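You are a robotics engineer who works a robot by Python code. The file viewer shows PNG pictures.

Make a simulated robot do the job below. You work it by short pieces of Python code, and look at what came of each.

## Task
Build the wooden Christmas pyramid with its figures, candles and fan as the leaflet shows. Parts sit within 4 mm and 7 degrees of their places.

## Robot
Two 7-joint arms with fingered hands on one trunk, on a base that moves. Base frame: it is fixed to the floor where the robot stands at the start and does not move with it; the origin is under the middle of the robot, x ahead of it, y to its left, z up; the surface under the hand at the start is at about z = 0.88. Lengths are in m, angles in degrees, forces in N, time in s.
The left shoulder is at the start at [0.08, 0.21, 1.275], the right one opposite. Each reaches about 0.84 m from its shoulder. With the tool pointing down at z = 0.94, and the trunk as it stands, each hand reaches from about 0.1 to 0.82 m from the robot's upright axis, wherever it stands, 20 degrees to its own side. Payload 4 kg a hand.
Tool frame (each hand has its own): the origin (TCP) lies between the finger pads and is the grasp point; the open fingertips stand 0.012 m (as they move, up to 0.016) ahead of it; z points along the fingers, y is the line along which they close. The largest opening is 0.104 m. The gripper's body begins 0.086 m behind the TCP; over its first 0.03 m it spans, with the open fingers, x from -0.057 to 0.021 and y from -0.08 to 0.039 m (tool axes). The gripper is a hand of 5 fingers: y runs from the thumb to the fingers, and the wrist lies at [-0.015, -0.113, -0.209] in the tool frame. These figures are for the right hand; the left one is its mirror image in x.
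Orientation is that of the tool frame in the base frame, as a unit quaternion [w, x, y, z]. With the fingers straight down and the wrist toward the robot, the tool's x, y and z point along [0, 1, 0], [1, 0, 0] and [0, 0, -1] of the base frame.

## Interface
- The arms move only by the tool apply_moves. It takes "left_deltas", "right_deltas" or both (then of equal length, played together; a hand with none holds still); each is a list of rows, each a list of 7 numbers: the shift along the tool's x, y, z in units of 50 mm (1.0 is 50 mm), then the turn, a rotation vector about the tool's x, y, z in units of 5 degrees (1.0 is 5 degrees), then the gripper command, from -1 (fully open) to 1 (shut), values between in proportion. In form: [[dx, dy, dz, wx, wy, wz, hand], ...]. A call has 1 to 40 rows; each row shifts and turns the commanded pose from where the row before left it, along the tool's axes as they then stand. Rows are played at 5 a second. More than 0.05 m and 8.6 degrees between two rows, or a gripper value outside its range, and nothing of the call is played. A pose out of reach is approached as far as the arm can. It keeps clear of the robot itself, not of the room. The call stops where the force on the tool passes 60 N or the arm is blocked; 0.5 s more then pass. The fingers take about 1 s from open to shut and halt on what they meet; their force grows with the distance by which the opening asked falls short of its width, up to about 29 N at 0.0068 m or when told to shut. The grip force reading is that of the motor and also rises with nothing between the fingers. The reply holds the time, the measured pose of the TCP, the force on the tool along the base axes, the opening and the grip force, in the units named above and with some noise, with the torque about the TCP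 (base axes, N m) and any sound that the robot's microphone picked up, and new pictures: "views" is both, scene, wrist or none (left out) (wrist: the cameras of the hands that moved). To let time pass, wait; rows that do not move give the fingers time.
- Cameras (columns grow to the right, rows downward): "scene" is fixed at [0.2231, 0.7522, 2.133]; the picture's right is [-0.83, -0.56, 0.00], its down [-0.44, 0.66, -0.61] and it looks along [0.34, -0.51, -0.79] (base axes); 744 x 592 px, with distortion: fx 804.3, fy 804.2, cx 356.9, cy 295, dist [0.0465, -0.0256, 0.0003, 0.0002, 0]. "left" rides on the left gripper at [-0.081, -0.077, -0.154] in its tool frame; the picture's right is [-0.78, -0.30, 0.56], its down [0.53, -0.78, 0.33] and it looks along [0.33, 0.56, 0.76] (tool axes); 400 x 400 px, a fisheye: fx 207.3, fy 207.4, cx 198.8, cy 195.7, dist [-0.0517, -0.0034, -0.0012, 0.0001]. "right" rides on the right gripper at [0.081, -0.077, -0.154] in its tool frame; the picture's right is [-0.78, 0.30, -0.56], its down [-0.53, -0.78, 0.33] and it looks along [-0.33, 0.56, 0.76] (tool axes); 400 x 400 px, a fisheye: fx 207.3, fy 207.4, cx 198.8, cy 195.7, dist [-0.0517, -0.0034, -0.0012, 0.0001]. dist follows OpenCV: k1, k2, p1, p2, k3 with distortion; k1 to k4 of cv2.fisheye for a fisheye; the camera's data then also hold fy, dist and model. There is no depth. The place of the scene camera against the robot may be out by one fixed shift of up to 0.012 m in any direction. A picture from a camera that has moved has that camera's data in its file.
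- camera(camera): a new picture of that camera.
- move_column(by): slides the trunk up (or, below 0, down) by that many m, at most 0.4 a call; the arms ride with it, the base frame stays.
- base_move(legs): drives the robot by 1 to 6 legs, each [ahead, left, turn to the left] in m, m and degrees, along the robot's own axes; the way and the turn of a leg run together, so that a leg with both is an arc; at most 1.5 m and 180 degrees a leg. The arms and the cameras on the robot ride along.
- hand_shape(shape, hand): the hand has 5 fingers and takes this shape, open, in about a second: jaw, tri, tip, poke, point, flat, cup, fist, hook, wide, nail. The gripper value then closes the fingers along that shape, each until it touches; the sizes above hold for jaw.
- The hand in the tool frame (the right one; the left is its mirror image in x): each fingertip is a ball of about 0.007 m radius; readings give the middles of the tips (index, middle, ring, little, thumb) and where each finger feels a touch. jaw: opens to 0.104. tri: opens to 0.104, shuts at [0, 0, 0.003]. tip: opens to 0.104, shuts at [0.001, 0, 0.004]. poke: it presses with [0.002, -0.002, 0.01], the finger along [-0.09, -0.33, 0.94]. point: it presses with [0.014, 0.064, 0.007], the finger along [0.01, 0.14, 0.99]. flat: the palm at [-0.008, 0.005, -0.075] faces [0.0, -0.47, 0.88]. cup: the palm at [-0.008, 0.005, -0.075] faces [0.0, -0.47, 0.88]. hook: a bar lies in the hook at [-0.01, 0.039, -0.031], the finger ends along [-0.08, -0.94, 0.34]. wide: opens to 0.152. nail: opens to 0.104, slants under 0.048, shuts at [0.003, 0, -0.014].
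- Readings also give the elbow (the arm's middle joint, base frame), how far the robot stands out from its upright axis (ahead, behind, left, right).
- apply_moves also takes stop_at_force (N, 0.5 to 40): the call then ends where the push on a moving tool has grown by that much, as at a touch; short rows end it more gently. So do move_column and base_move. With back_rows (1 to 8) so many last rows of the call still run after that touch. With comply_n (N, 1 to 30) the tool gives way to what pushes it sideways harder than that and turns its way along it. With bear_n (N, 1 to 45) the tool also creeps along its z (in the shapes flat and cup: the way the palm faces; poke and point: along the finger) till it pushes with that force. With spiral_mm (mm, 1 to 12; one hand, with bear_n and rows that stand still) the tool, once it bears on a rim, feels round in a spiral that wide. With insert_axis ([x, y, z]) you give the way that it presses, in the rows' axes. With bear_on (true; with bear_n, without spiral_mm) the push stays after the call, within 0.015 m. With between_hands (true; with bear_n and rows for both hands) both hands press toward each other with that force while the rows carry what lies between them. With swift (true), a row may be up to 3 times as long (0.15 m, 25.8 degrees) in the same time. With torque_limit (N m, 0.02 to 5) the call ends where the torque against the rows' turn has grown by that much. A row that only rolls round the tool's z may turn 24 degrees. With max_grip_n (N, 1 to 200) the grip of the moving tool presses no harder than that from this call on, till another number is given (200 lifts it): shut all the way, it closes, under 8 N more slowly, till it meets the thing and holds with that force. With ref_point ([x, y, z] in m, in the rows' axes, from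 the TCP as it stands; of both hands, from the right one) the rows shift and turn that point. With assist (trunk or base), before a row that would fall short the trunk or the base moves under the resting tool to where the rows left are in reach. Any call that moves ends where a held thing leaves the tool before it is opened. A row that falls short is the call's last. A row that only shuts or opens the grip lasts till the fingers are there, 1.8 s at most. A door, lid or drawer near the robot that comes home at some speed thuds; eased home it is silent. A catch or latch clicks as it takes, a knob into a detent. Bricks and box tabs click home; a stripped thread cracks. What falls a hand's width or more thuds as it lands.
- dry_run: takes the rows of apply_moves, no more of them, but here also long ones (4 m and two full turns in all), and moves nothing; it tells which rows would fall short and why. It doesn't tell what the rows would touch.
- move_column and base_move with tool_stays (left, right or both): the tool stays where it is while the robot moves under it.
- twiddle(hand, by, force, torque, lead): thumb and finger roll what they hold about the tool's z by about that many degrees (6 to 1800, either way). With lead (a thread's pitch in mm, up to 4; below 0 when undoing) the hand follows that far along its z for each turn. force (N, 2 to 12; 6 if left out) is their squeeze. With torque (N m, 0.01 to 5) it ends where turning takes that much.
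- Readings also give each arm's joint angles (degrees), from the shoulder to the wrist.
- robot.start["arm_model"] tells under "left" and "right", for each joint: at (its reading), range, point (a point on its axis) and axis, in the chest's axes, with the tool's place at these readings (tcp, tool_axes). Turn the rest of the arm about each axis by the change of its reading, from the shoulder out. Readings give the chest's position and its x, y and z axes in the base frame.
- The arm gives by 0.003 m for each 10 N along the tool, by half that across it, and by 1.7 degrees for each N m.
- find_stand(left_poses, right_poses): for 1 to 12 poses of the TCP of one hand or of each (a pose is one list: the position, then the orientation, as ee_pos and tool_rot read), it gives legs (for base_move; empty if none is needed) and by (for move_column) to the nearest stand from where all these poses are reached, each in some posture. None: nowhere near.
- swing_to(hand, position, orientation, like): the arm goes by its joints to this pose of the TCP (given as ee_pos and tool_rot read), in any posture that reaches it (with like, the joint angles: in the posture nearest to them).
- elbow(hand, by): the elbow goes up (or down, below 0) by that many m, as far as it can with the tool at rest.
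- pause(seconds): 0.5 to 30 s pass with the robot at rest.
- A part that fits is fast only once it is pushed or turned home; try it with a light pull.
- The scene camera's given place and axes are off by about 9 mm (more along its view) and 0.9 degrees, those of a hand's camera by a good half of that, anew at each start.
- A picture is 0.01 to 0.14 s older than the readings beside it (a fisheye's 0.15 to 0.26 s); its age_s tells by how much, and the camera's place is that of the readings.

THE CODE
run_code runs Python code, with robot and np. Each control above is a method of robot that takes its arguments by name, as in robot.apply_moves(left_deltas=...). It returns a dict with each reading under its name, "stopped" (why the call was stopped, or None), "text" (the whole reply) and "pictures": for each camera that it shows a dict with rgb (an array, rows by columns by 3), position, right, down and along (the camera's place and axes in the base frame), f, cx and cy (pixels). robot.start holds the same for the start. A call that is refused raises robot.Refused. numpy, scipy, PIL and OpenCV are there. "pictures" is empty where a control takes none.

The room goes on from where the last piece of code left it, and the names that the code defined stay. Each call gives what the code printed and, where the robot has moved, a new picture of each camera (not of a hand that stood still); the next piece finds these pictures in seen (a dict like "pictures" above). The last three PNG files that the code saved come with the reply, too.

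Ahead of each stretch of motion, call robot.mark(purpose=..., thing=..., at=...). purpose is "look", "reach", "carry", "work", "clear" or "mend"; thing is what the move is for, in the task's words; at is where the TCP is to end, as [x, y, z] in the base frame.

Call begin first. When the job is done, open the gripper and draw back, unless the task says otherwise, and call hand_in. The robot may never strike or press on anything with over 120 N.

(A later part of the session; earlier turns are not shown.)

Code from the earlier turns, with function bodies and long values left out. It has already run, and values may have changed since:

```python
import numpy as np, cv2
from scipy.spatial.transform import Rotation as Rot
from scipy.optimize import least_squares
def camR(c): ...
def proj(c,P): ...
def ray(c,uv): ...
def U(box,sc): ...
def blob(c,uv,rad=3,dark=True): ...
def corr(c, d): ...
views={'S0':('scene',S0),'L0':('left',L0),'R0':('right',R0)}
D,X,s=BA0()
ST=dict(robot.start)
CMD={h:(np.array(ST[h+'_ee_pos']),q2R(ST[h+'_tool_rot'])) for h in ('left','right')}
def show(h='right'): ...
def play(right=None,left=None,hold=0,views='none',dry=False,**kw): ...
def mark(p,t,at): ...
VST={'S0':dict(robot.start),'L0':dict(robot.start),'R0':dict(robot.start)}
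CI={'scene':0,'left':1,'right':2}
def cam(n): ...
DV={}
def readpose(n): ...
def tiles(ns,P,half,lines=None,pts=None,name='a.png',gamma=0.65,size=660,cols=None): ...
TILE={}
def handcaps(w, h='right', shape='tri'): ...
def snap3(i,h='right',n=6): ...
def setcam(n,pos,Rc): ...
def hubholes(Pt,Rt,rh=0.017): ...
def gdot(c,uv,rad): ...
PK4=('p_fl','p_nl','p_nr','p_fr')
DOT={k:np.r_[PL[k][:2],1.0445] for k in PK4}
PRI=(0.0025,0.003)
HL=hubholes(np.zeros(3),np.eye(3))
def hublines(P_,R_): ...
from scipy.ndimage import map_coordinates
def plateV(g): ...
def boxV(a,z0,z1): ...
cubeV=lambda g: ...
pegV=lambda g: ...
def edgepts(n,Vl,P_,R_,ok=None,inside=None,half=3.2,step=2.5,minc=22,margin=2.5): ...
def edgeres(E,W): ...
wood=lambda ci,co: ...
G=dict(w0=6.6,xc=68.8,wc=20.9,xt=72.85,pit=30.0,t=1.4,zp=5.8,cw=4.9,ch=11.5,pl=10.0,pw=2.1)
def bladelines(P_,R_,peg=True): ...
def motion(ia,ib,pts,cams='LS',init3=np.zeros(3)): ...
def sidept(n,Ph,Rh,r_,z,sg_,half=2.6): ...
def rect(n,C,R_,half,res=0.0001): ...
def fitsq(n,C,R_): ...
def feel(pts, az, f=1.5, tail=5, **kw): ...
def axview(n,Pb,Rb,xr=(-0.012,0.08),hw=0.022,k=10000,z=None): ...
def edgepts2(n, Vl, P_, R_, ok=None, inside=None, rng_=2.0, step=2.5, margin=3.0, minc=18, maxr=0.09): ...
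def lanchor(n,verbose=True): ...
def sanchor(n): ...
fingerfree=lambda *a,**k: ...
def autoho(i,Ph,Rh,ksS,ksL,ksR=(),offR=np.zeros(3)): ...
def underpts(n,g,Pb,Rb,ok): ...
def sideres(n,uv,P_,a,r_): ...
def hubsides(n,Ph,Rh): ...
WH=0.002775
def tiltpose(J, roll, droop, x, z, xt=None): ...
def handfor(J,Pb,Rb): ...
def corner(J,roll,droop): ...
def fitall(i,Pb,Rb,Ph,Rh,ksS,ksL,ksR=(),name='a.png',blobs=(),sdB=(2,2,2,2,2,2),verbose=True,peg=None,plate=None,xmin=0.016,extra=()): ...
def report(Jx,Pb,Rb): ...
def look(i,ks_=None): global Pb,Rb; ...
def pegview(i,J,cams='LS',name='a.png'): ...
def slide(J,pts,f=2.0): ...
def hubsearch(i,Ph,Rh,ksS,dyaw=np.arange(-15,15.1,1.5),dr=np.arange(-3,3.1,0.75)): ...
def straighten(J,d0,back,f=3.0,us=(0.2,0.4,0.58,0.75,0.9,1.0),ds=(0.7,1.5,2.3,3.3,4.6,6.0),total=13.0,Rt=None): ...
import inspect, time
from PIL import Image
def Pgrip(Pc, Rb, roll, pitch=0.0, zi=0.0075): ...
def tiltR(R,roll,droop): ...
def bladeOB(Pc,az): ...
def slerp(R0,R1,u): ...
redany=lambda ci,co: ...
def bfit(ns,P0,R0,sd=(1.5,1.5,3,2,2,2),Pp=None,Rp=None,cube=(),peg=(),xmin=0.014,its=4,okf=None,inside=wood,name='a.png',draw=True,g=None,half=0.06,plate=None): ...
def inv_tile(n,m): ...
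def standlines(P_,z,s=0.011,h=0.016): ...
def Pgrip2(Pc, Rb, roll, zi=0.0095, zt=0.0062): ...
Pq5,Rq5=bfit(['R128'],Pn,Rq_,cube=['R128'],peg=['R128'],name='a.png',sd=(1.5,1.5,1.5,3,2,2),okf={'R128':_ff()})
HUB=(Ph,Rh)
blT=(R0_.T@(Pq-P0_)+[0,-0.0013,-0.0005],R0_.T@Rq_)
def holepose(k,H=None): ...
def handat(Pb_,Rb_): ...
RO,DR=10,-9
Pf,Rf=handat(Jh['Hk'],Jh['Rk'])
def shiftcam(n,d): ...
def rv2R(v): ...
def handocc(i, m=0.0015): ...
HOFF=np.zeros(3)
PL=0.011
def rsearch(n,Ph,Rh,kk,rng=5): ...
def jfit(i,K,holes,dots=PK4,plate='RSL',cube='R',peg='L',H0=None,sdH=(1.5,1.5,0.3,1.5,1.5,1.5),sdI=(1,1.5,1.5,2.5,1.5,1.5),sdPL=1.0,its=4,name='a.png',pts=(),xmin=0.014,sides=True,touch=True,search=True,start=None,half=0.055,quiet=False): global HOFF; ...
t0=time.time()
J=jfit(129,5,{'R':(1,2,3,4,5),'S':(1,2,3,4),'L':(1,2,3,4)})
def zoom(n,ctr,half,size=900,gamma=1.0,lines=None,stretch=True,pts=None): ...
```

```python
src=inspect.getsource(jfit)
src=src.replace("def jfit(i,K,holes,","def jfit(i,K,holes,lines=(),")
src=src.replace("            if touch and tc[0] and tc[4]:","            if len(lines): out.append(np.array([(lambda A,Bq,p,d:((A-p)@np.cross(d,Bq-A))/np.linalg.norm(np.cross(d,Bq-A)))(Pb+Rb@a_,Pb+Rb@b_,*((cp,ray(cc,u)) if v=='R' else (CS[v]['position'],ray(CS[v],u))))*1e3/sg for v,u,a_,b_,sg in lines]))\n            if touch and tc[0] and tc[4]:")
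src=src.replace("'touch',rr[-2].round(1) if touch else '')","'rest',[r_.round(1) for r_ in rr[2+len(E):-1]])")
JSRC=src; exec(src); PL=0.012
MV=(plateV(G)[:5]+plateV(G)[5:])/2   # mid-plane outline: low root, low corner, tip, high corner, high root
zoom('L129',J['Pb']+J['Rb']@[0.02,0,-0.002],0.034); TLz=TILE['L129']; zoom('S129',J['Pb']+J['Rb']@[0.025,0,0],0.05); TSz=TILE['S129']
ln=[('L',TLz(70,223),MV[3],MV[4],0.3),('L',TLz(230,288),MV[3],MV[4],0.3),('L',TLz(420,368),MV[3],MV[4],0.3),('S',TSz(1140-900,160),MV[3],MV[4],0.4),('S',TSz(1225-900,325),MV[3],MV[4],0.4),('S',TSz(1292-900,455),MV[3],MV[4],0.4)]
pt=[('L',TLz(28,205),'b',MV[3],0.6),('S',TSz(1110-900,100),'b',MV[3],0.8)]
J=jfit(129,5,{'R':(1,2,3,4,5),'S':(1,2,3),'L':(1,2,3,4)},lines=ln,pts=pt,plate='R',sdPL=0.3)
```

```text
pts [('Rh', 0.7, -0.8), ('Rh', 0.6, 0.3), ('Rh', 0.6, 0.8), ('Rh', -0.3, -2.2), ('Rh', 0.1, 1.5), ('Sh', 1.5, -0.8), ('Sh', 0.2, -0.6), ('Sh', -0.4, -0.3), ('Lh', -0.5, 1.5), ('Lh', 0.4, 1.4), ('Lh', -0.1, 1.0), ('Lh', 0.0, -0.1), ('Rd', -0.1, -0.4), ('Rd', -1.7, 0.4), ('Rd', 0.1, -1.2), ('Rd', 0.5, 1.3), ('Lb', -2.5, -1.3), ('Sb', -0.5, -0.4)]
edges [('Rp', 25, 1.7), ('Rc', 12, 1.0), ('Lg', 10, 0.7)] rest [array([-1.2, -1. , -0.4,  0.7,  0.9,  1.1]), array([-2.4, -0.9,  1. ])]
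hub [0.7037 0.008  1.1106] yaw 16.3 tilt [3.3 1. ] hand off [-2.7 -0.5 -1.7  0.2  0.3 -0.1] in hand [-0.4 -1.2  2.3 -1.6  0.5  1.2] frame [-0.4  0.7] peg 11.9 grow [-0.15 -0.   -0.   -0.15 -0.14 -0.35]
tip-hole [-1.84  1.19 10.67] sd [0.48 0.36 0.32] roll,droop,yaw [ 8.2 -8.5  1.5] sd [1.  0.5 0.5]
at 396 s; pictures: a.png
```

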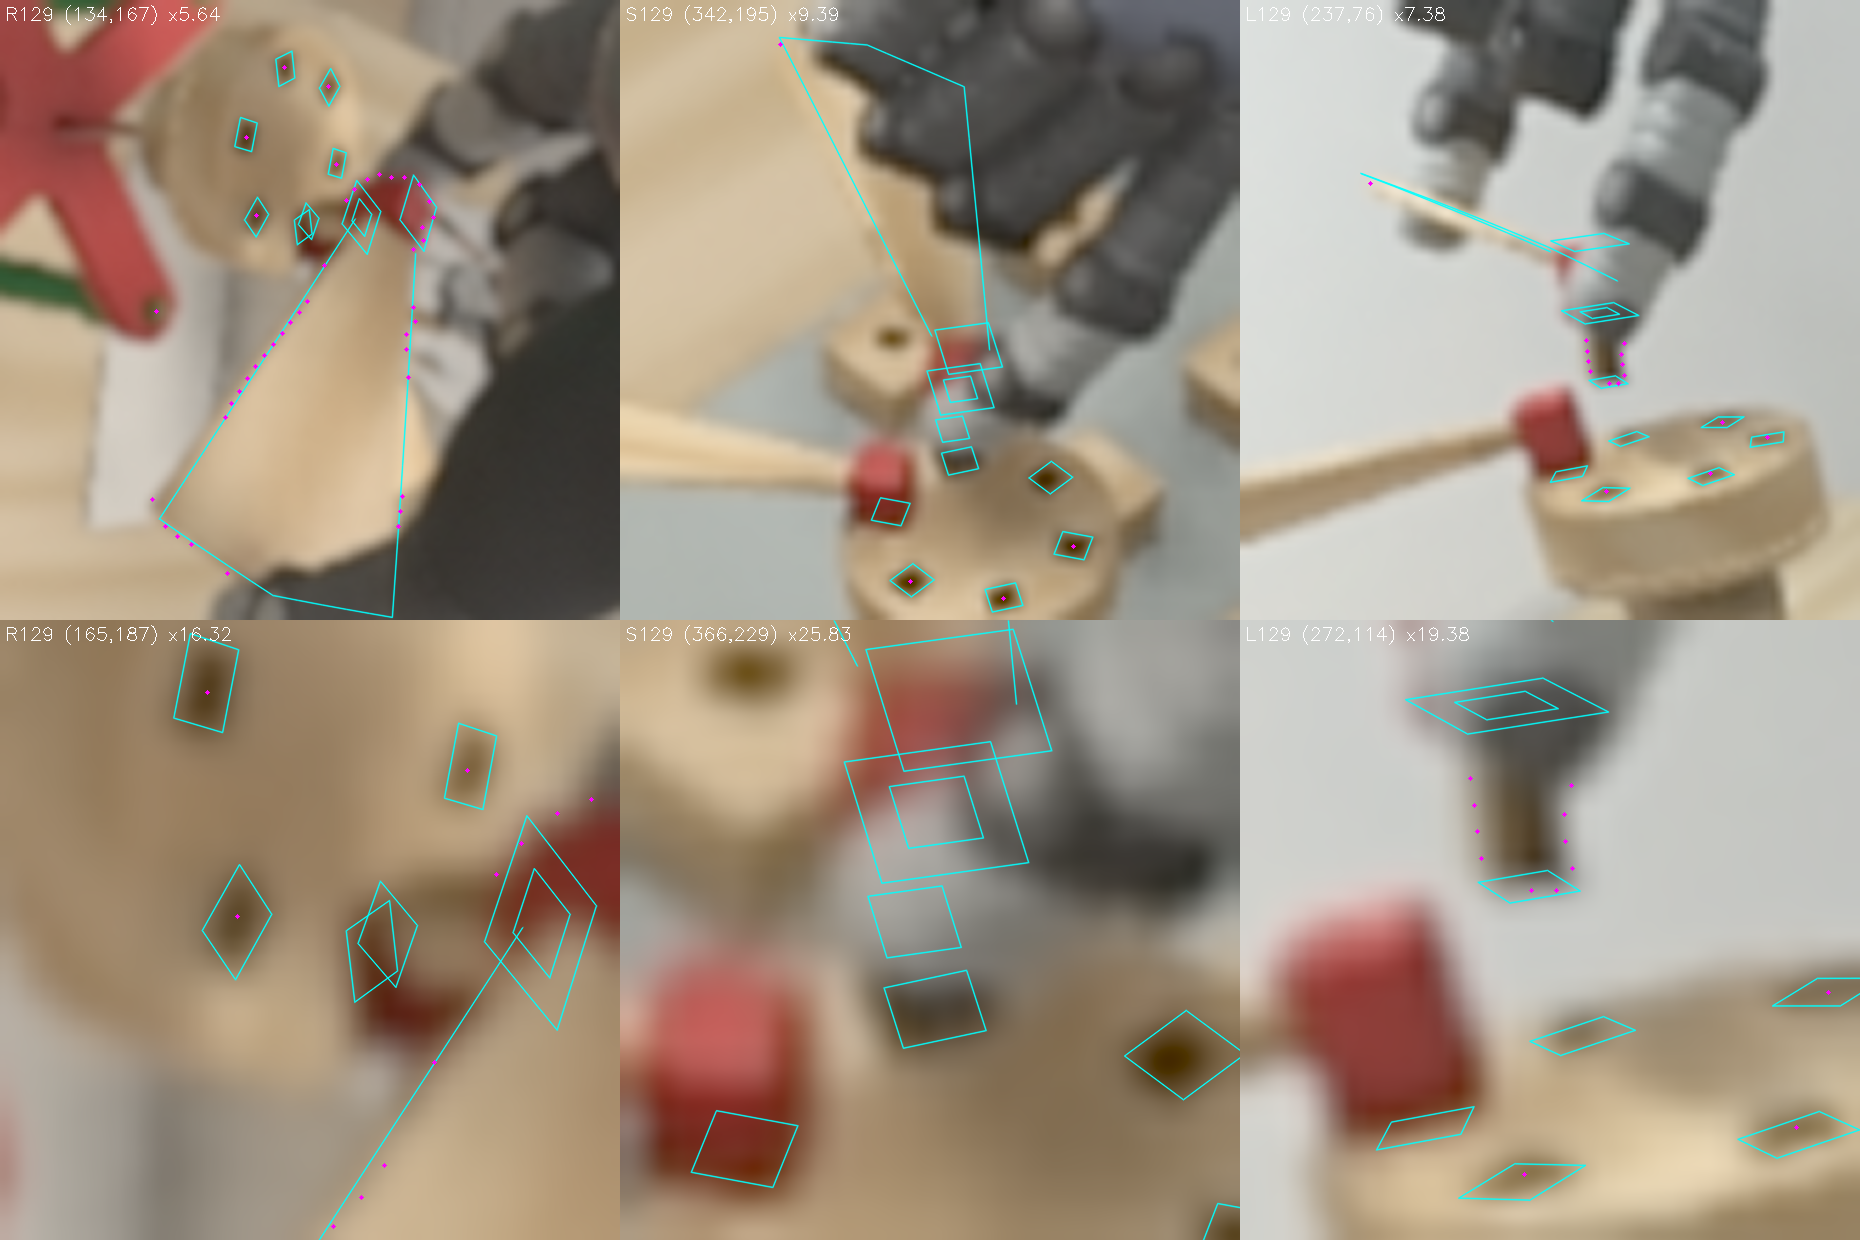

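```python
def inR(n,inh):
    # blade pose as view n's own camera sees it, for an in-hand pose
    h,c0=views[n]; c=corr(c0,D[CI[h]]); P,R=readpose(n); cc=cam(n); dR=camR(cc)@camR(c).T
    return cc['position']+dR@(P+R@inh[0]-c['position']),dR@R@inh[1]
def boxlines(V): return [np.vstack([V[:4],V[:1]]),np.vstack([V[4:],V[4:5]])]+[V[[k,k+4]] for k in range(4)]
def fulllines(P_,R_,g=None):
    g=g or G; return [l@R_.T+P_ for l in boxlines(pegV(g))+boxlines(cubeV(g))]+bladelines(P_,R_)[:1]
ims=[]
for n in ('R128','R129'):
    p,r_=inR(n,J['inh']); ims.append(zoom(n,p+r_@[0,0,-0.002],0.02,gamma=0.8,lines=fulllines(p,r_)))
Image.fromarray(np.hstack(ims)).save('a.png')
ims=[]
for n in ('R128','R129'):
    p,r_=inR(n,J['inh']); ims.append(zoom(n,p+r_@[0.035,0,0.002],0.055,gamma=0.8,lines=fulllines(p,r_)))
Image.fromarray(np.hstack(ims)).save('b.png')
print(D, J['inh'][0])
```

```text
[[-0.0027  0.0028  0.0046  0.0067 -0.0143  0.0115]
 [ 0.0035 -0.0018  0.0033 -0.0036  0.0042 -0.0038]
 [ 0.0025  0.002  -0.004   0.0029 -0.0025  0.006 ]] [0.0044 0.0315 0.0094]
at 396 s; pictures: a.png, b.png
```

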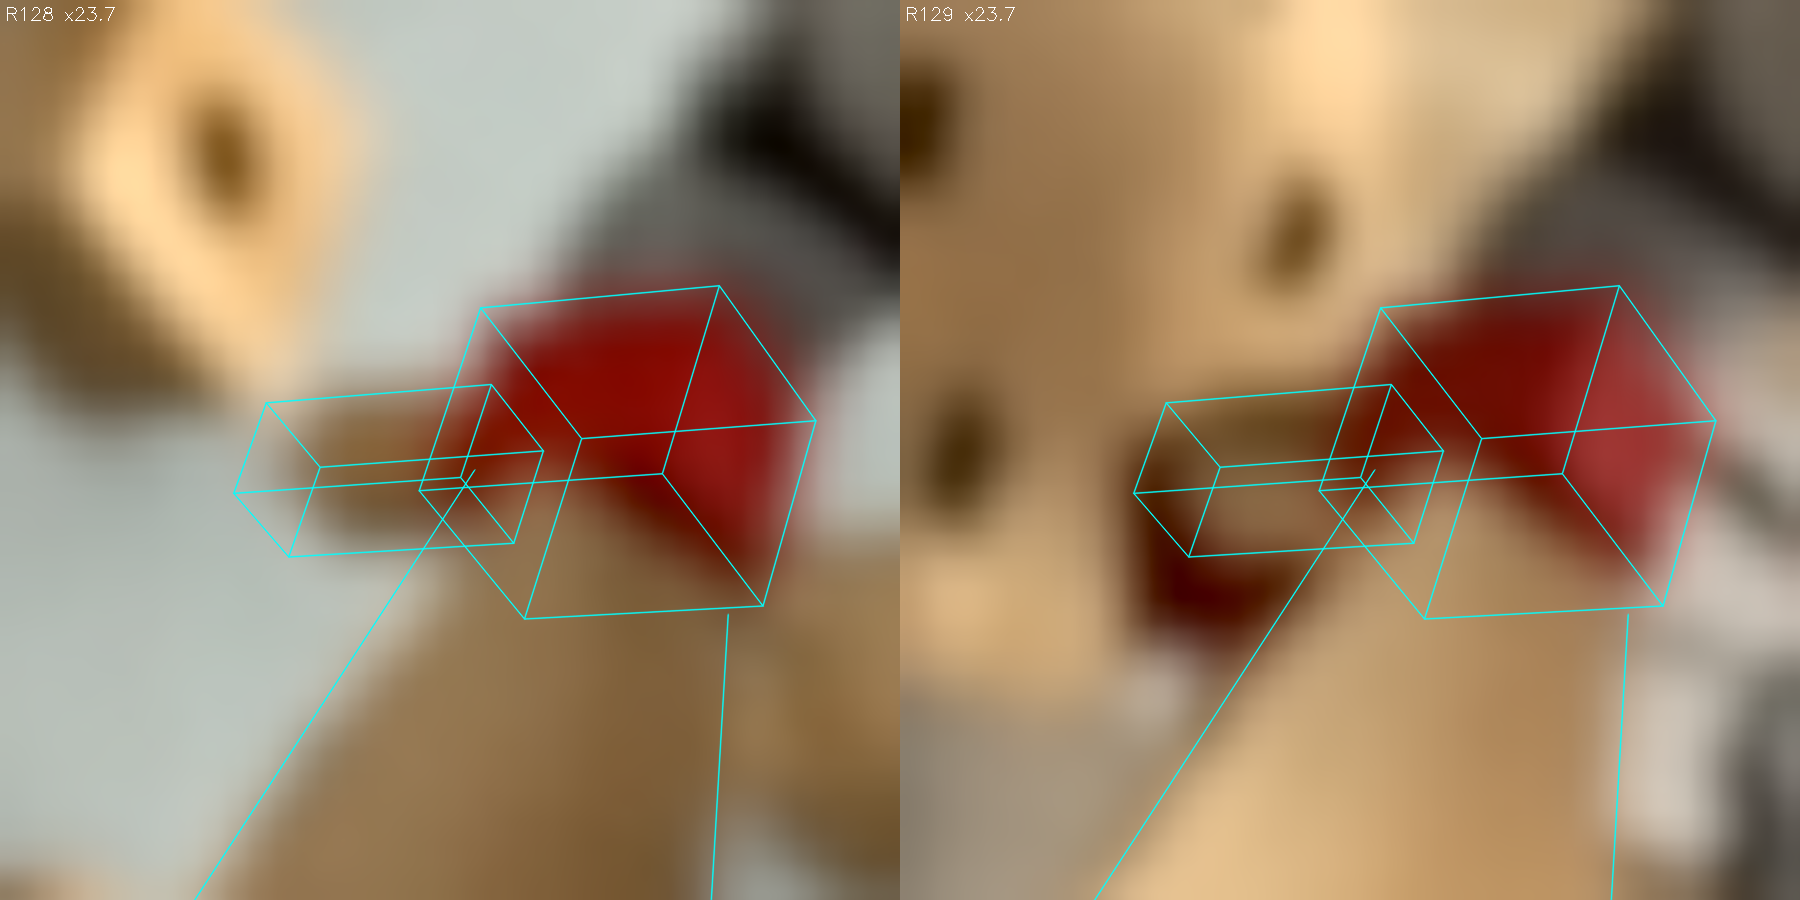

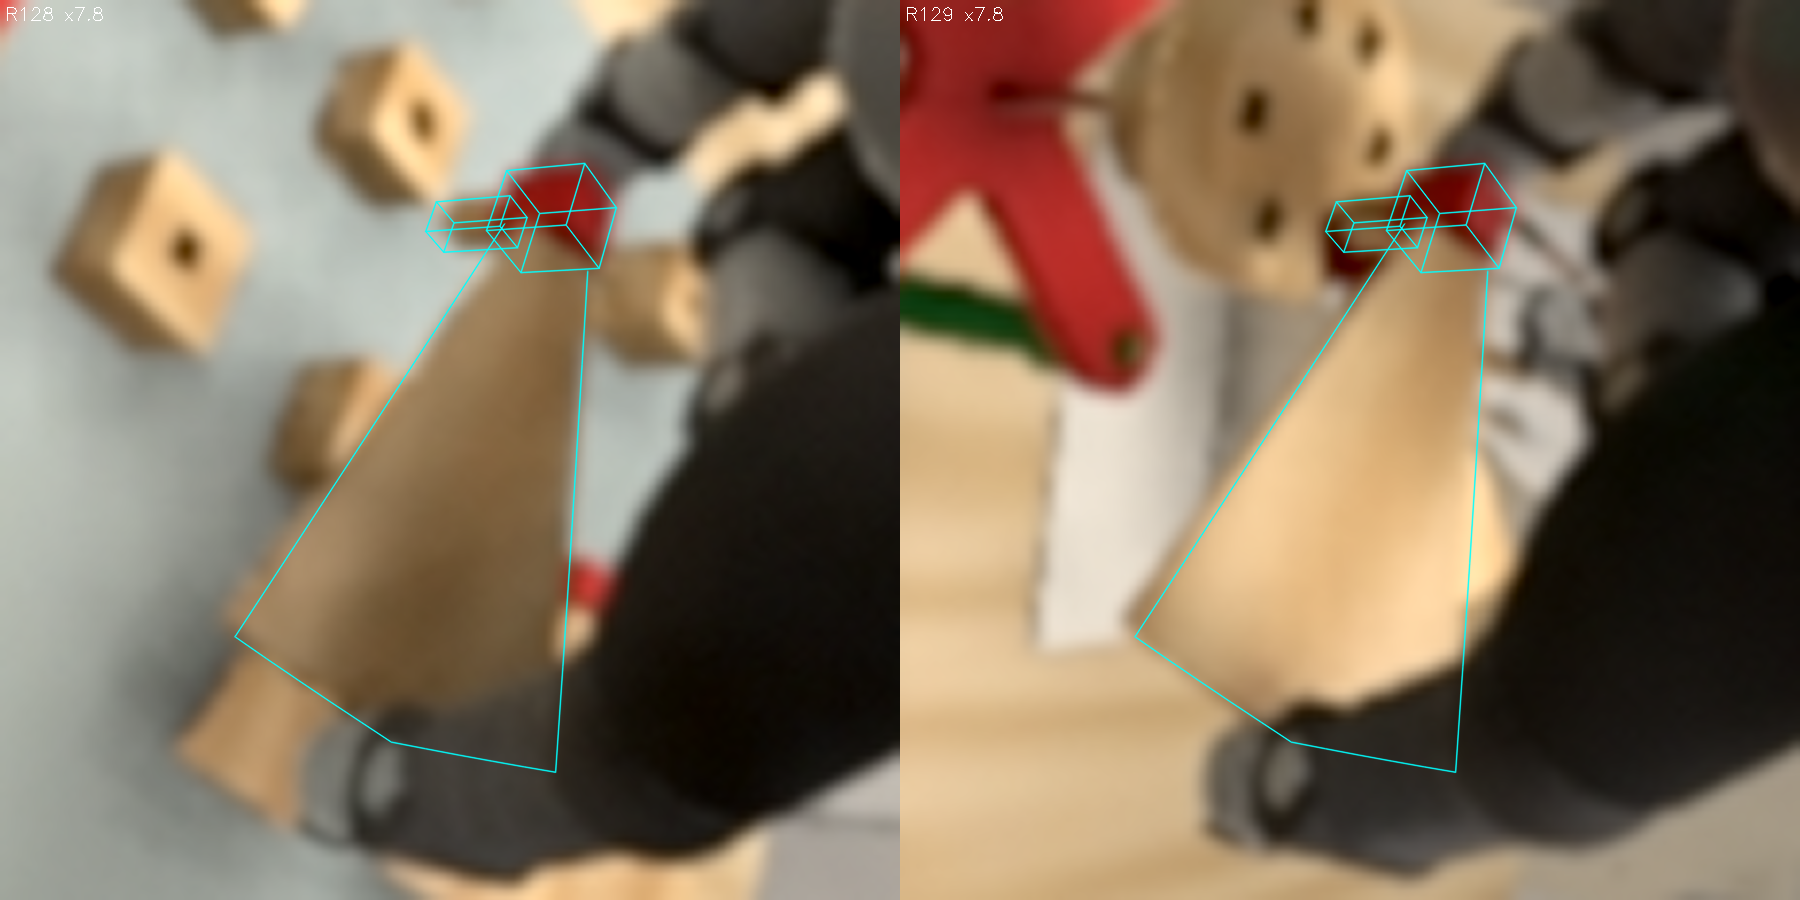

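```python
src=JSRC.replace("def jfit(i,K,holes,lines=(),","def jfit(i,K,holes,lines=(),clean=(),")
src=src.replace("        def res(x,parts=False):","""        for nX,kinds in clean:
            p_,r_=inR(nX,(Pi,Ri)); okx=handocc(int(nX[1:]),off=np.zeros(3)) 
            for kind in kinds:
                e={'p':lambda:edgepts(nX,plateV(g),p_,r_,ok=lambda q,w,c:q[0]>xmin and okx(q,w,c),inside=woodgrey,half=3.0),'c':lambda:edgepts(nX,cubeV(g),p_,r_,ok=okx,inside=redany,half=3.0,margin=1.8,step=1.8),'g':lambda:edgepts(nX,pegV(g),p_,r_,ok=lambda q,w,c:q[2]<-0.0055,inside=woodgrey,half=2.6,margin=1.2,step=1.2,minc=15)}[kind]()
                if e: E.append(('R',kind,e)); ER[len(E)-1]=np.array([k[3] for k in e])@camR(cam(nX))
        def res(x,parts=False):""")
JSRC2=src; exec(src)
exec(inspect.getsource(handocc).replace("def handocc(i,m=0.0015):","def handocc(i,m=0.0015,off=None):").replace("+P+HOFF","+P+(HOFF if off is None else off)"))
PL=0.011
J=jfit(129,5,{'R':(1,2,3,4,5),'S':(1,2,3),'L':(1,2,3,4)},lines=ln,pts=pt,plate='R',sdPL=1.0,clean=[('R128','pcg')])
g_=dict(G,pl=J['pl']*1e3); p,r_=inR('R128',J['inh'])
Image.fromarray(np.hstack([zoom('R128',p+r_@[0,0,-0.002],0.02,gamma=0.8,lines=fulllines(p,r_,g_)),zoom('L129',J['Pb']+J['Rb']@[0.01,0,-0.004],0.026,lines=fulllines(J['Pb'],J['Rb'],g_))])).save('b.png')
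```

```text
pts [('Rh', 1.1, -0.1), ('Rh', 1.0, 0.6), ('Rh', 0.8, 1.2), ('Rh', -0.2, -1.3), ('Rh', 0.2, 2.9), ('Sh', 1.7, -0.8), ('Sh', 0.5, -0.5), ('Sh', -0.2, -0.3), ('Lh', -0.3, 1.7), ('Lh', 0.6, 1.7), ('Lh', 0.0, 1.2), ('Lh', 0.1, 0.1), ('Rd', 0.2, 0.0), ('Rd', -1.0, -0.0), ('Rd', 0.1, -2.0), ('Rd', 0.2, 2.4), ('Lb', -1.4, -0.7), ('Sb', 0.1, 0.3)]
edges [('Rp', 25, 2.4), ('Rc', 13, 1.2), ('Lg', 8, 0.7), ('Rp', 22, 1.0), ('Rc', 16, 1.0), ('Rg', 8, 0.7)] rest [array([-0.8, -0.7, -0.1,  0.2,  0.8,  1.4]), array([-2.6, -1.2,  0.6])]
hub [0.7037 0.0079 1.1106] yaw 16.3 tilt [3.2 1. ] hand off [-2.8  1.  -3.1  0.3  0.2 -0.2] in hand [-0.3 -1.7  3.5  0.5  1.4  0.9] frame [-0.4  1.2] peg 10.8 grow [-0.41  0.   -0.   -0.14 -0.28 -0.21]
tip-hole [-3.44  1.97 11.57] sd [0.33 0.33 0.33] roll,droop,yaw [10.5 -7.5  1.3] sd [0.9 0.4 0.4]
at 396 s; pictures: a.png, b.png
```

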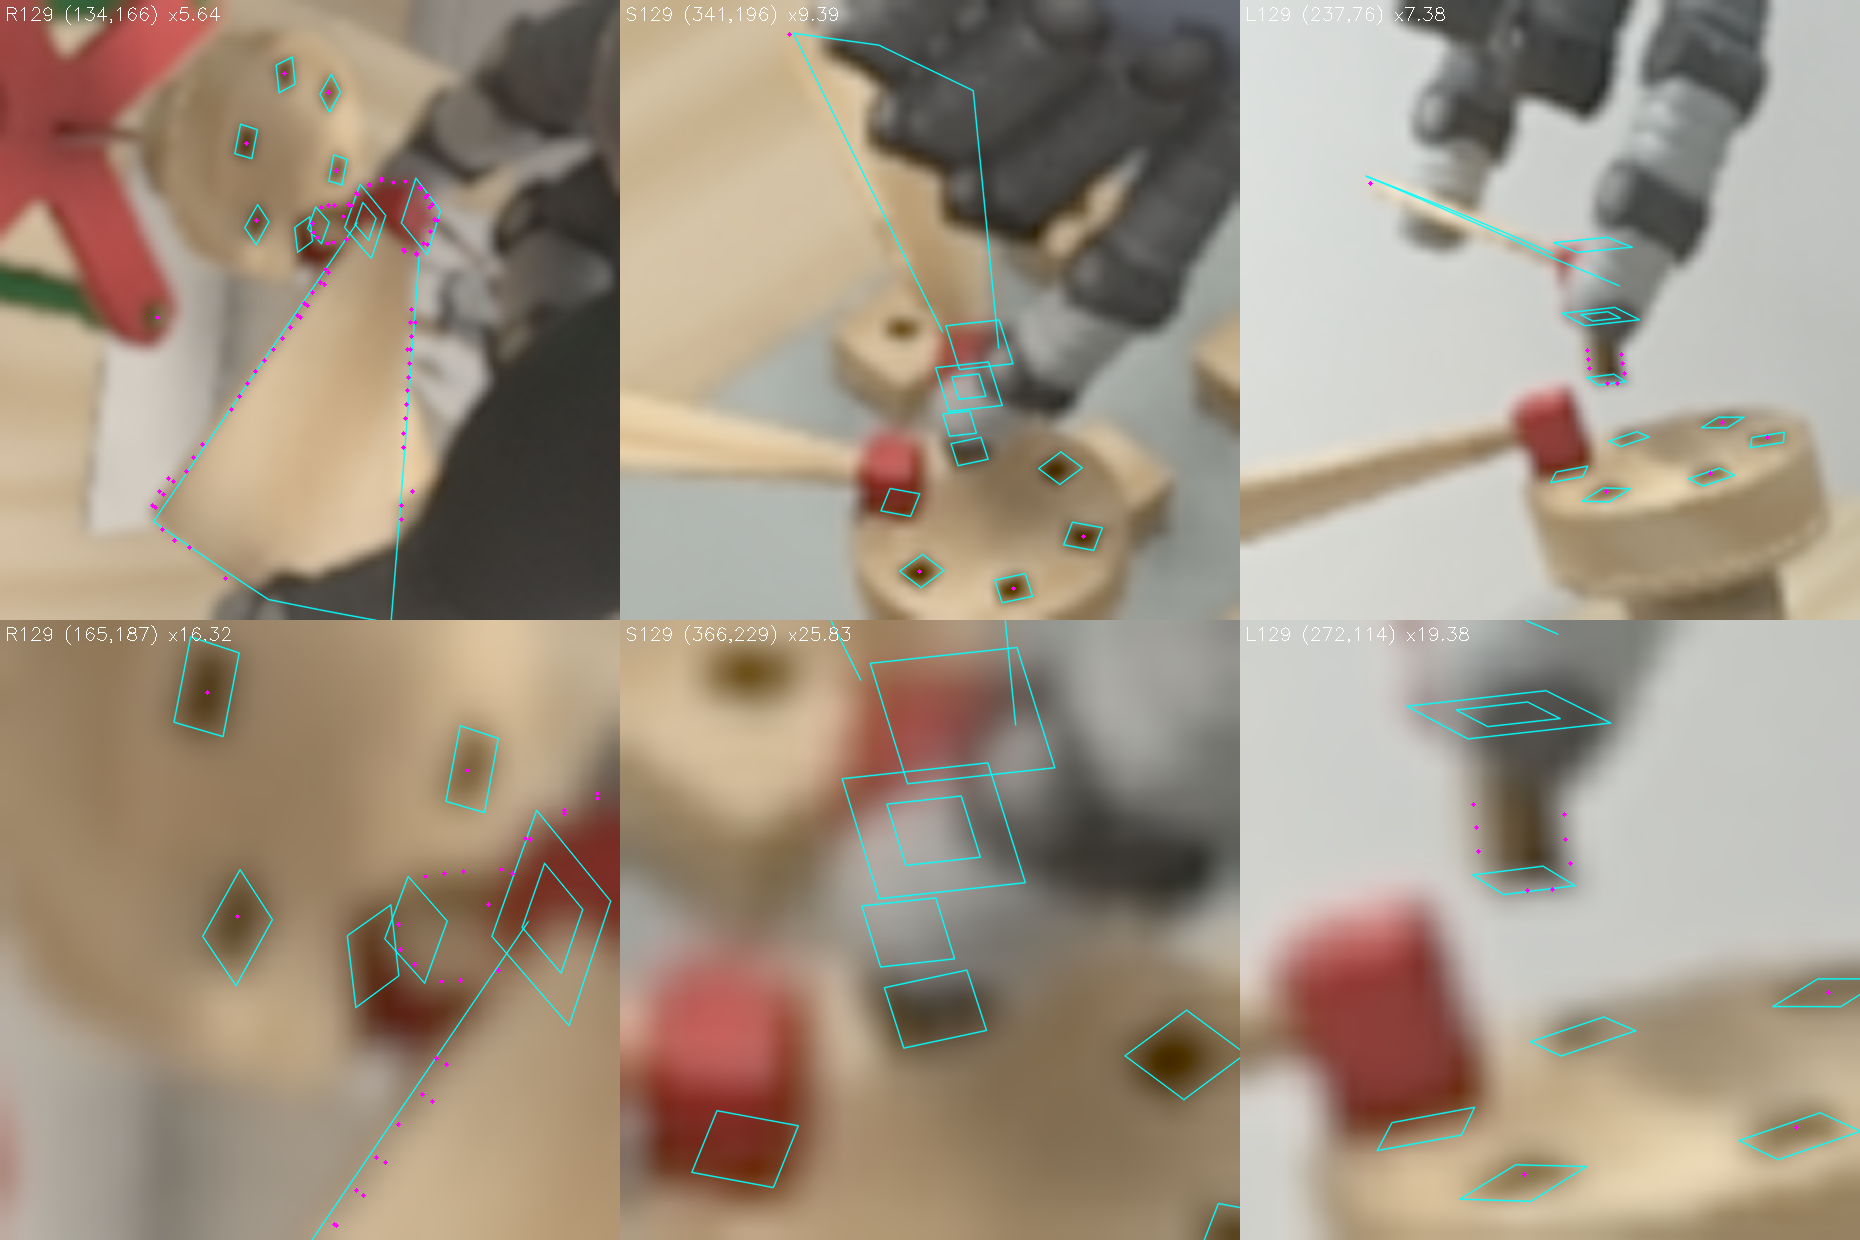

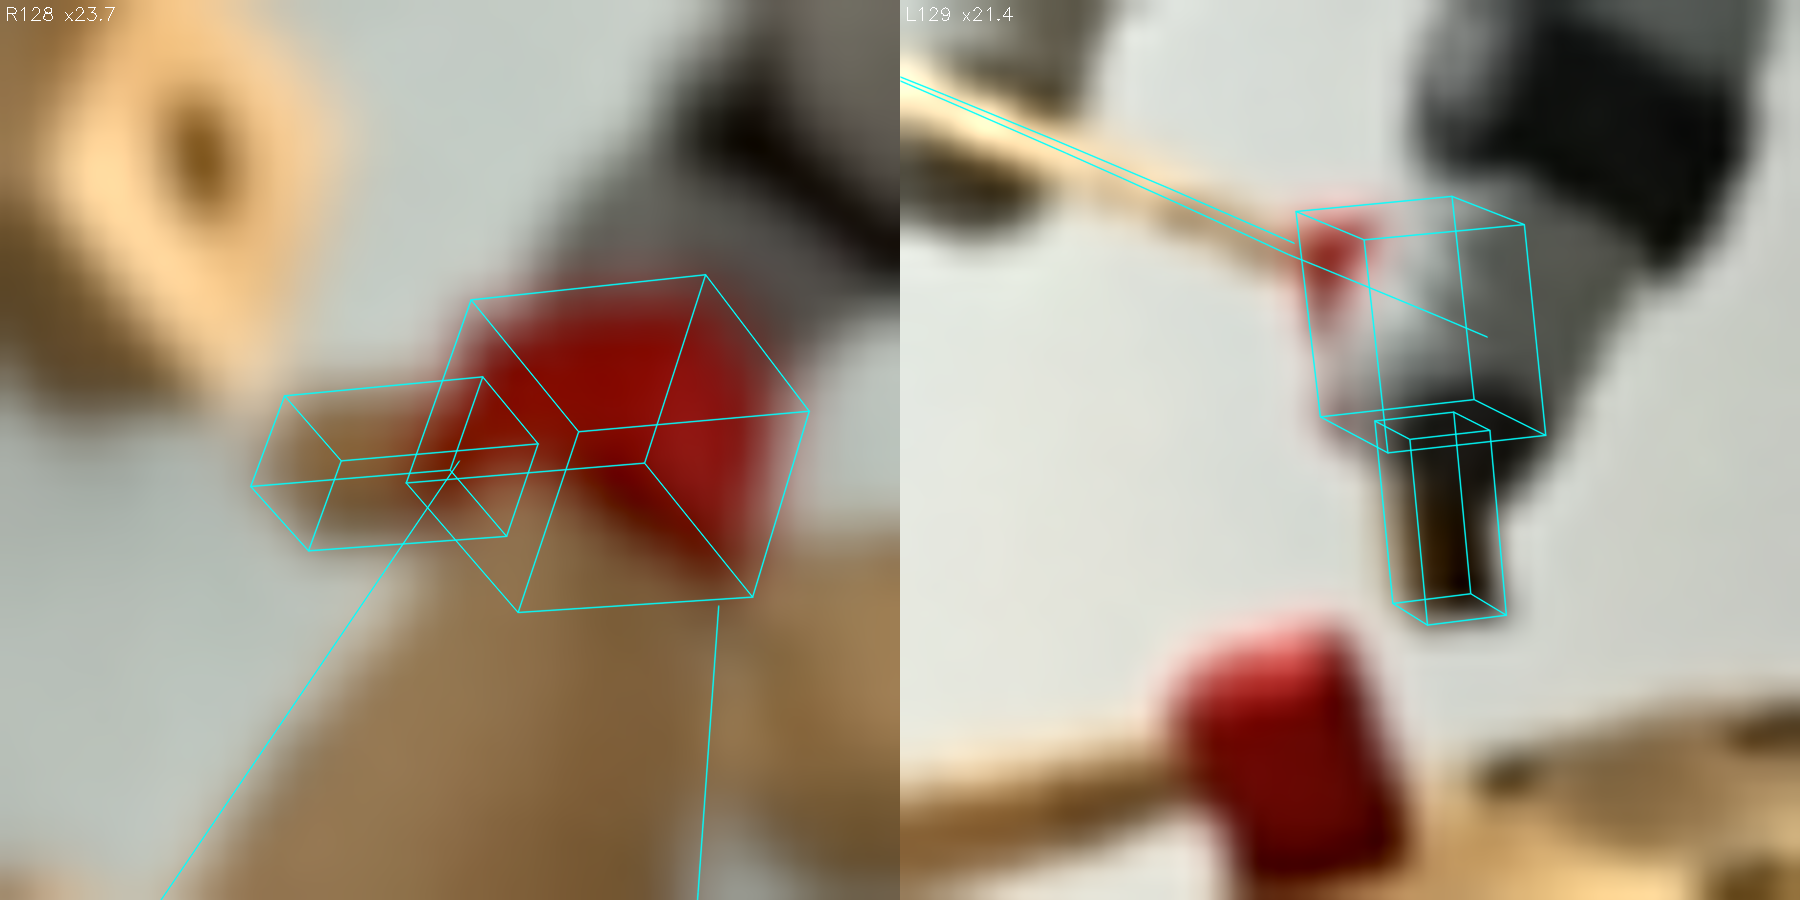

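```python
def tiltpose(J,roll,droop,x,z,xt=None):
    sx=-1 if droop<0 else 1; sy=1 if roll<0 else -1; xt=x if xt is None else xt
    Rb=J['Rk']@Rot.from_rotvec(np.radians([roll,droop,0])).as_matrix(); cl=np.array([sx*0.0025,sy*0.0025,-J.get('pl',PL)])
    return J['Hk']+J['Rk']@np.array([sx*(WH-x*1e-3),sy*(WH-xt*1e-3),z*1e-3])-Rb@cl,Rb
def corner(J,roll,droop):
    sx=-1 if droop<0 else 1; sy=1 if roll<0 else -1; q=J['Rk'].T@(J['Pb']+J['Rb']@np.array([sx*0.0025,sy*0.0025,-J.get('pl',PL)])-J['Hk'])*1e3
    return np.array([WH*1e3-sx*q[0],WH*1e3-sy*q[1],q[2]])
def handto(J,Pb,Rb):
    # the hand's pose for a new blade pose; the fit's offset of the hand is kept
    P,R=CMD['right']; dR=Rb@J['Rb'].T; o=J['x'][6:9]*1e-3; return Pb+dR@(P+o-J['Pb'])-o,dR@R
def hover(J,x,z,xt=None,hold=4):
    Pn,Rn=handto(J,*tiltpose(J,RO,DR,x,z,xt)); P,R=CMD['right']; h=corner(J,RO,DR)[2]-z
    print('move',((Pn-P)*1e3).round(1),np.degrees(Rot.from_matrix(Rn@R.T).as_rotvec()).round(1))
    if h>4: ps=[(P+(Pn+[0,0,h*1e-3]-P)*a-[0,0,h*1e-3*b],slerp(R,Rn,a),1.0) for a,b in ((0.35,0.1),(0.8,0.35),(1,0.65),(1,0.88),(1,1))]
    else: ps=[(P+(Pn+[0,0,h*1e-3]-P)*a-[0,0,h*1e-3*b],slerp(R,Rn,a),1.0) for a,b in ((0.6,0.2),(1,0.7),(1,1))]
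    r=play(right=ps,hold=hold,stop_at_force=2.0); show('right'); return r
def lookJ(i): snap3(i); lanchor('L%d'%i,False); sanchor('S%d'%i)
print(corner(J,RO,DR)); HUB=(J['Ph'],J['Rh']); blT=J['inh']; PL=J['pl']; J129=J
r=hover(J,2.2,1.8); lookJ(130)
J=jfit(130,5,{'R':(1,2,3,4),'S':(1,2,3),'L':(1,2,3,4)},plate='R',sdPL=0.2,clean=[('R128','pcg')],sdI=(0.4,0.4,0.4,0.7,0.5,0.5),sdH=(0.7,0.7,0.2,0.7,0.7,0.7),touch=False,search=False)
print('corner',corner(J,RO,DR))
```

```text
[-3.0562  2.2626 10.7891]
move [ 2.4 -3.8 -8.3] [-1.3 -0.8 -1.3]
t 397.7 right P [ 0.7403 -0.0269  1.1384] err mm [-0.3 -0.4 -0.7] rot err [0.19 0.24 0.21] F [0.3, -0.2, -0.1] T [0.02, 0.0, 0.0] w 0.0787 gf 9.2 stopped None
fine right [ 0.7398 -0.027   1.1385] vs cmd mm [-0.8 -0.5 -0.6] deg [0.23 0.25 0.16]
pts [('Rh', -1.8, -6.8), ('Rh', 2.1, 2.4), ('Rh', 2.9, 0.6), ('Rh', -0.1, 0.7), ('Sh', 1.6, -0.9), ('Sh', 0.5, -0.9), ('Sh', 0.4, 0.6), ('Lh', -0.8, 1.1), ('Lh', 0.4, 0.9), ('Lh', 2.1, 1.3), ('Lh', 0.5, -0.1), ('Rd', 0.5, 0.8), ('Rd', -0.4, -0.3), ('Rd', 0.4, -2.7), ('Rd', -0.3, 1.9)]
edges [('Rp', 27, 2.2), ('Rc', 15, 1.2), ('Lg', 5, 1.2), ('Rp', 23, 1.1), ('Rc', 16, 1.0), ('Rg', 7, 0.7)] rest []
hub [0.7036 0.008  1.1107] yaw 16.4 tilt [3.2 0.9] hand off [-2.6  2.3 -3.6 -0.1  0.1 -0.1] in hand [-0.1  0.   0.1  0.3  0.2 -0.5] frame [-1.   1.1] peg 10.7 grow [-0.38 -0.    0.   -0.13 -0.29 -0.01]
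tip-hole [0.8  1.97 1.47] sd [0.4  0.37 0.34] roll,droop,yaw [10.1 -8.8 -0.2] sd [0.7 0.3 0.4]
corner [1.132  2.3278 0.6565]
at 398 s; pictures: scene, right, a.png
```

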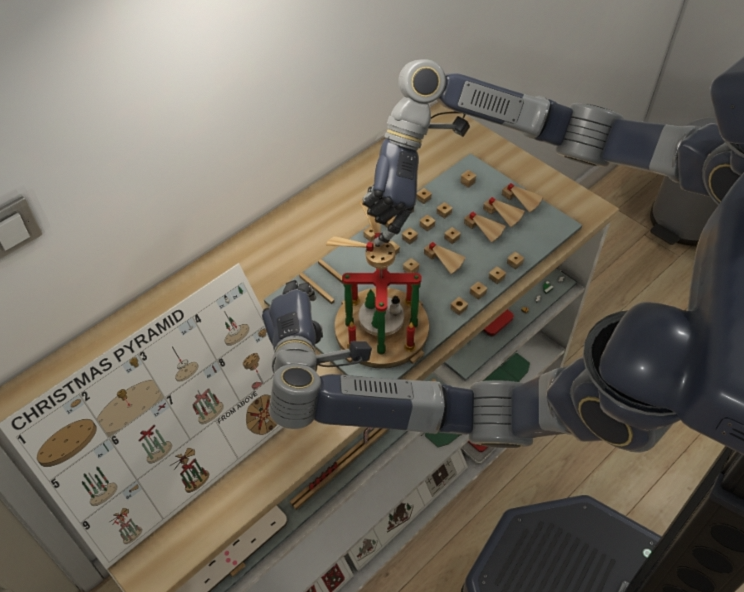

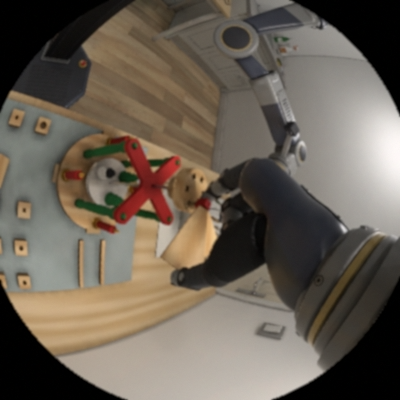

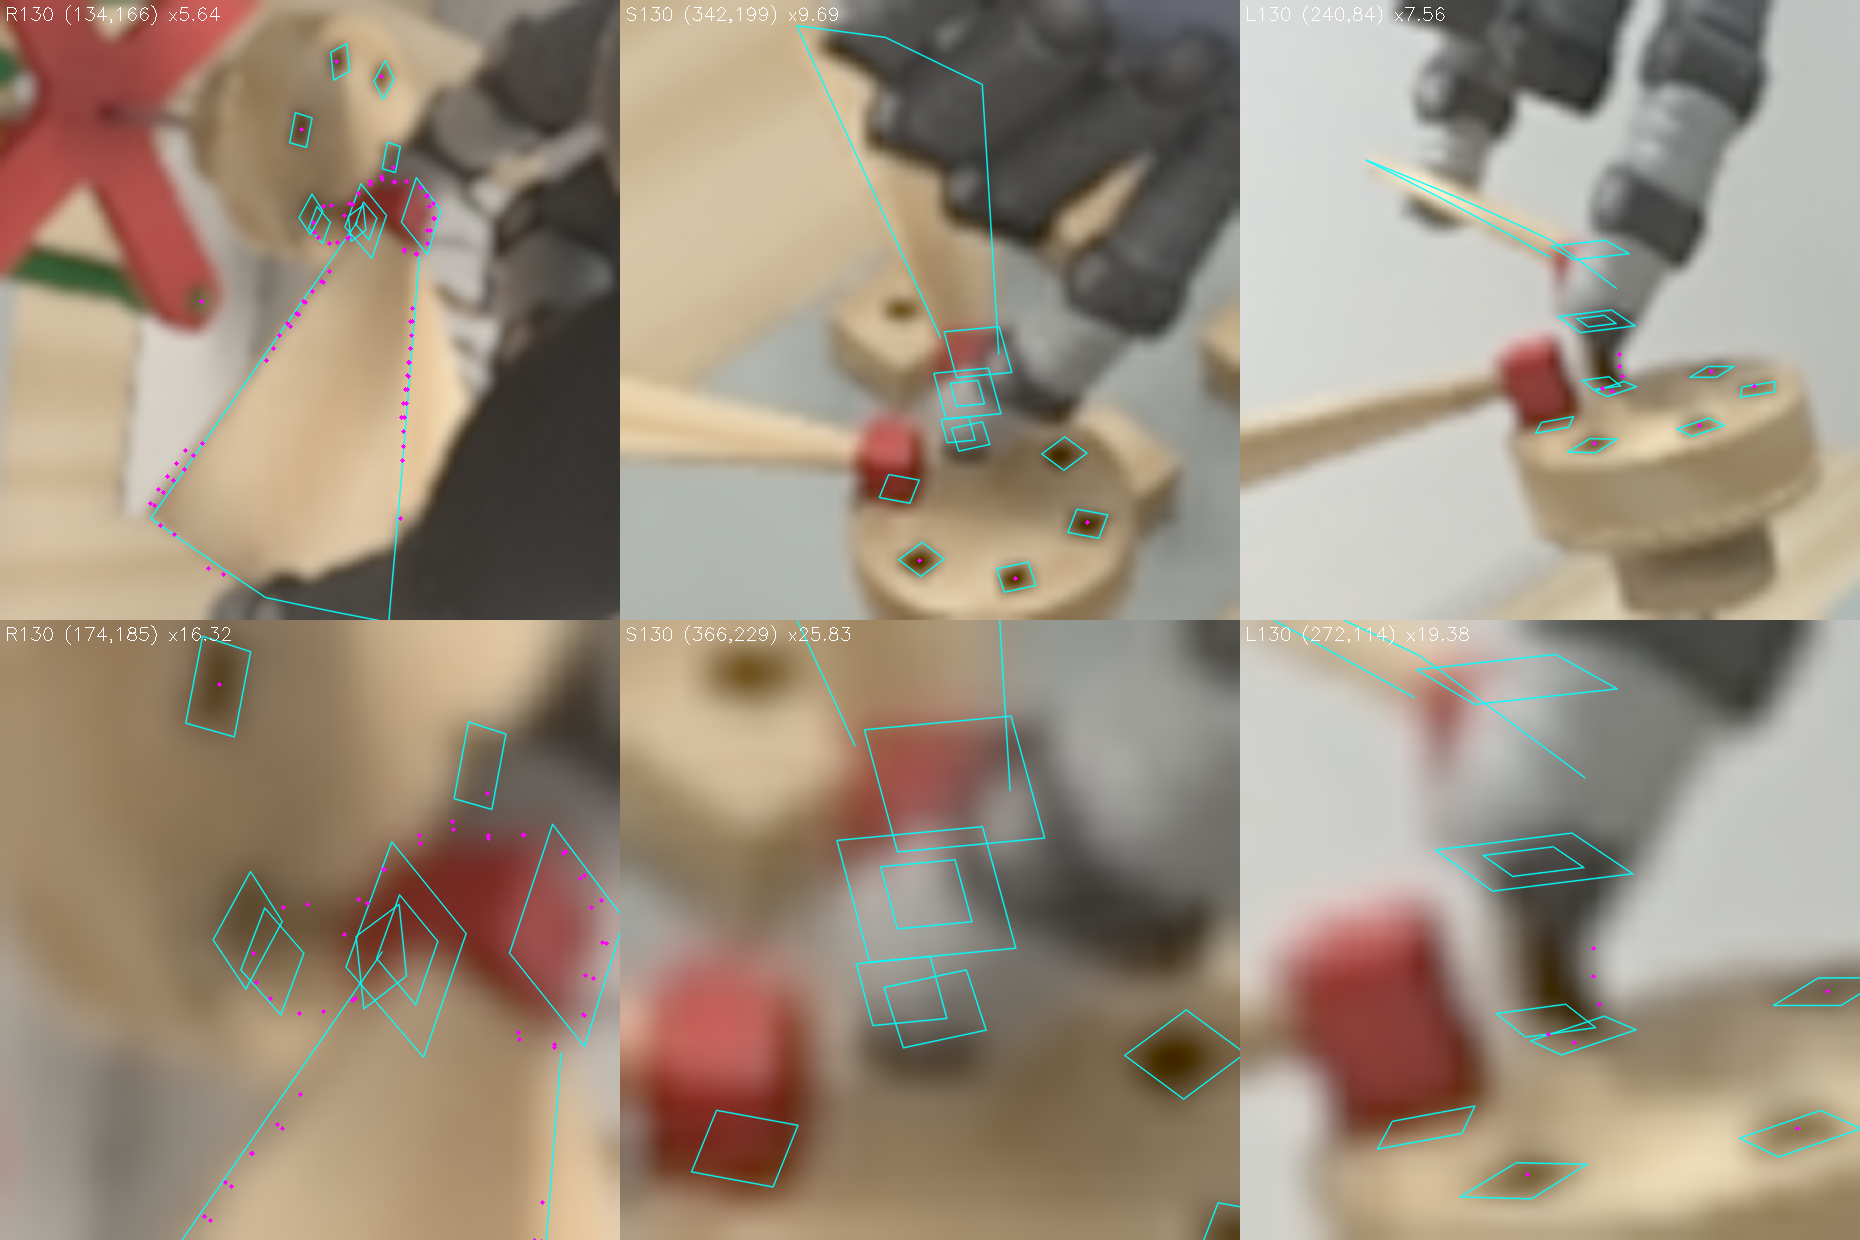

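```python
Jb=jfit(130,5,{'R':(2,3,4),'S':(1,2,3),'L':(1,2,4)},plate='R',sdPL=0.2,clean=[('R128','pcg')],sdI=(0.4,0.4,0.4,0.7,0.5,0.5),sdH=(0.5,0.5,0.2,0.7,0.7,0.7),touch=False,search=False,name=None,quiet=True)
print('corner',corner(Jb,RO,DR))
def slide2(J,c0,pts,f=2.0,hold=2):
    P,R=CMD['right']; sx=-1 if DR<0 else 1; sy=1 if RO<0 else -1
    ps=[(P+J['Rk']@(np.array([-sx*(a-c0[0]),-sy*(b-c0[1]),z-c0[2]])*1e-3),R,1.0) for a,b,z in pts]
    r=play(right=ps,stop_at_force=f,hold=hold); show('right'); return r
c0=0.6*corner(Jb,RO,DR)+0.4*np.array([1.96,1.5,1.2]); print(c0)
mark('work','fan blade 3 (peg into the hub)',Pf)
r=slide2(Jb,c0,[(1.7,1.7,0.1),(1.2,1.2,-0.5),(0.6,0.6,-1.0),(0,0,-1.6),(-0.6,-0.6,-2.4),(-1.1,-1.1,-3.2)],hold=3)
lookJ(131)
J=jfit(131,5,{'R':(2,3,4),'S':(1,2,3),'L':(1,2,4)},plate='R',peg='',sdPL=0.2,clean=[('R128','pcg')],sdI=(0.4,0.4,0.4,1.5,0.5,0.5),sdH=(1.5,1.5,0.2,2,2,2),touch=False,search=False)
print('corner',corner(J,RO,DR),ST['right_touch'])
```

```text
hub [0.7036 0.0079 1.1106] yaw 16.5 tilt [3.1 1.1] hand off [-2.5  2.1 -3.5 -0.   0.1 -0.2] in hand [-0.1  0.   0.   0.4  0.1 -0.4] frame [-0.7  1.2] peg 10.7 grow [-0.37  0.    0.   -0.13 -0.29  0.01]
tip-hole [0.97 1.93 1.62] sd [0.4  0.39 0.35] roll,droop,yaw [10.2 -8.6 -0.4] sd [0.7 0.3 0.4]
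corner [1.2863 2.298  0.8032]
[1.5558 1.9788 0.9619]
t 399.7 right P [ 0.7354 -0.028   1.1343] err mm [-0.2 -0.5 -0.3] rot err [-0.12 -0.05 -0.08] F [-0.4, -0.5, -0.7] T [-0.01, 0.03, -0.02] w 0.0787 gf 9.1 stopped None
fine right [ 0.7351 -0.0272  1.1345] vs cmd mm [-0.4  0.3 -0.1] deg [-0.1   0.   -0.03]
pts [('Rh', 0.3, 0.5), ('Rh', 1.0, 0.4), ('Rh', -1.0, -1.7), ('Sh', 1.6, 0.0), ('Sh', 0.7, -1.7), ('Sh', 0.4, 0.2), ('Lh', -0.2, 2.0), ('Lh', 0.3, 1.0), ('Lh', -0.0, -0.2), ('Rd', -0.3, -0.6), ('Rd', -1.0, 1.2), ('Rd', 0.2, -1.2), ('Rd', 0.3, 0.8)]
edges [('Rp', 33, 1.6), ('Rc', 12, 1.3), ('Rp', 24, 1.5), ('Rc', 16, 1.0), ('Rg', 7, 0.4)] rest []
hub [0.7015 0.0076 1.1107] yaw 16.6 tilt [3.2 0.4] hand off [-2.1 -0.2 -0.5 -0.3  0.  -0.2] in hand [ 0.1  0.   0.2  0.8  0.6 -1.4] frame [-0.1  0.8] peg 10.6 grow [-0.5   0.    0.   -0.13 -0.21 -0.12]
tip-hole [ 1.25 -1.19  0.54] sd [0.9  1.2  1.05] roll,droop,yaw [10.1 -9.  -1.3] sd [1.1 0.4 0.4]
corner [ 1.5345 -0.7799 -0.2886] [[0.0008, 0.0403, 0.0044], None, None, None, [0.0016, -0.04, 0.0027]]
at 400 s; pictures: scene, right, a.png
```

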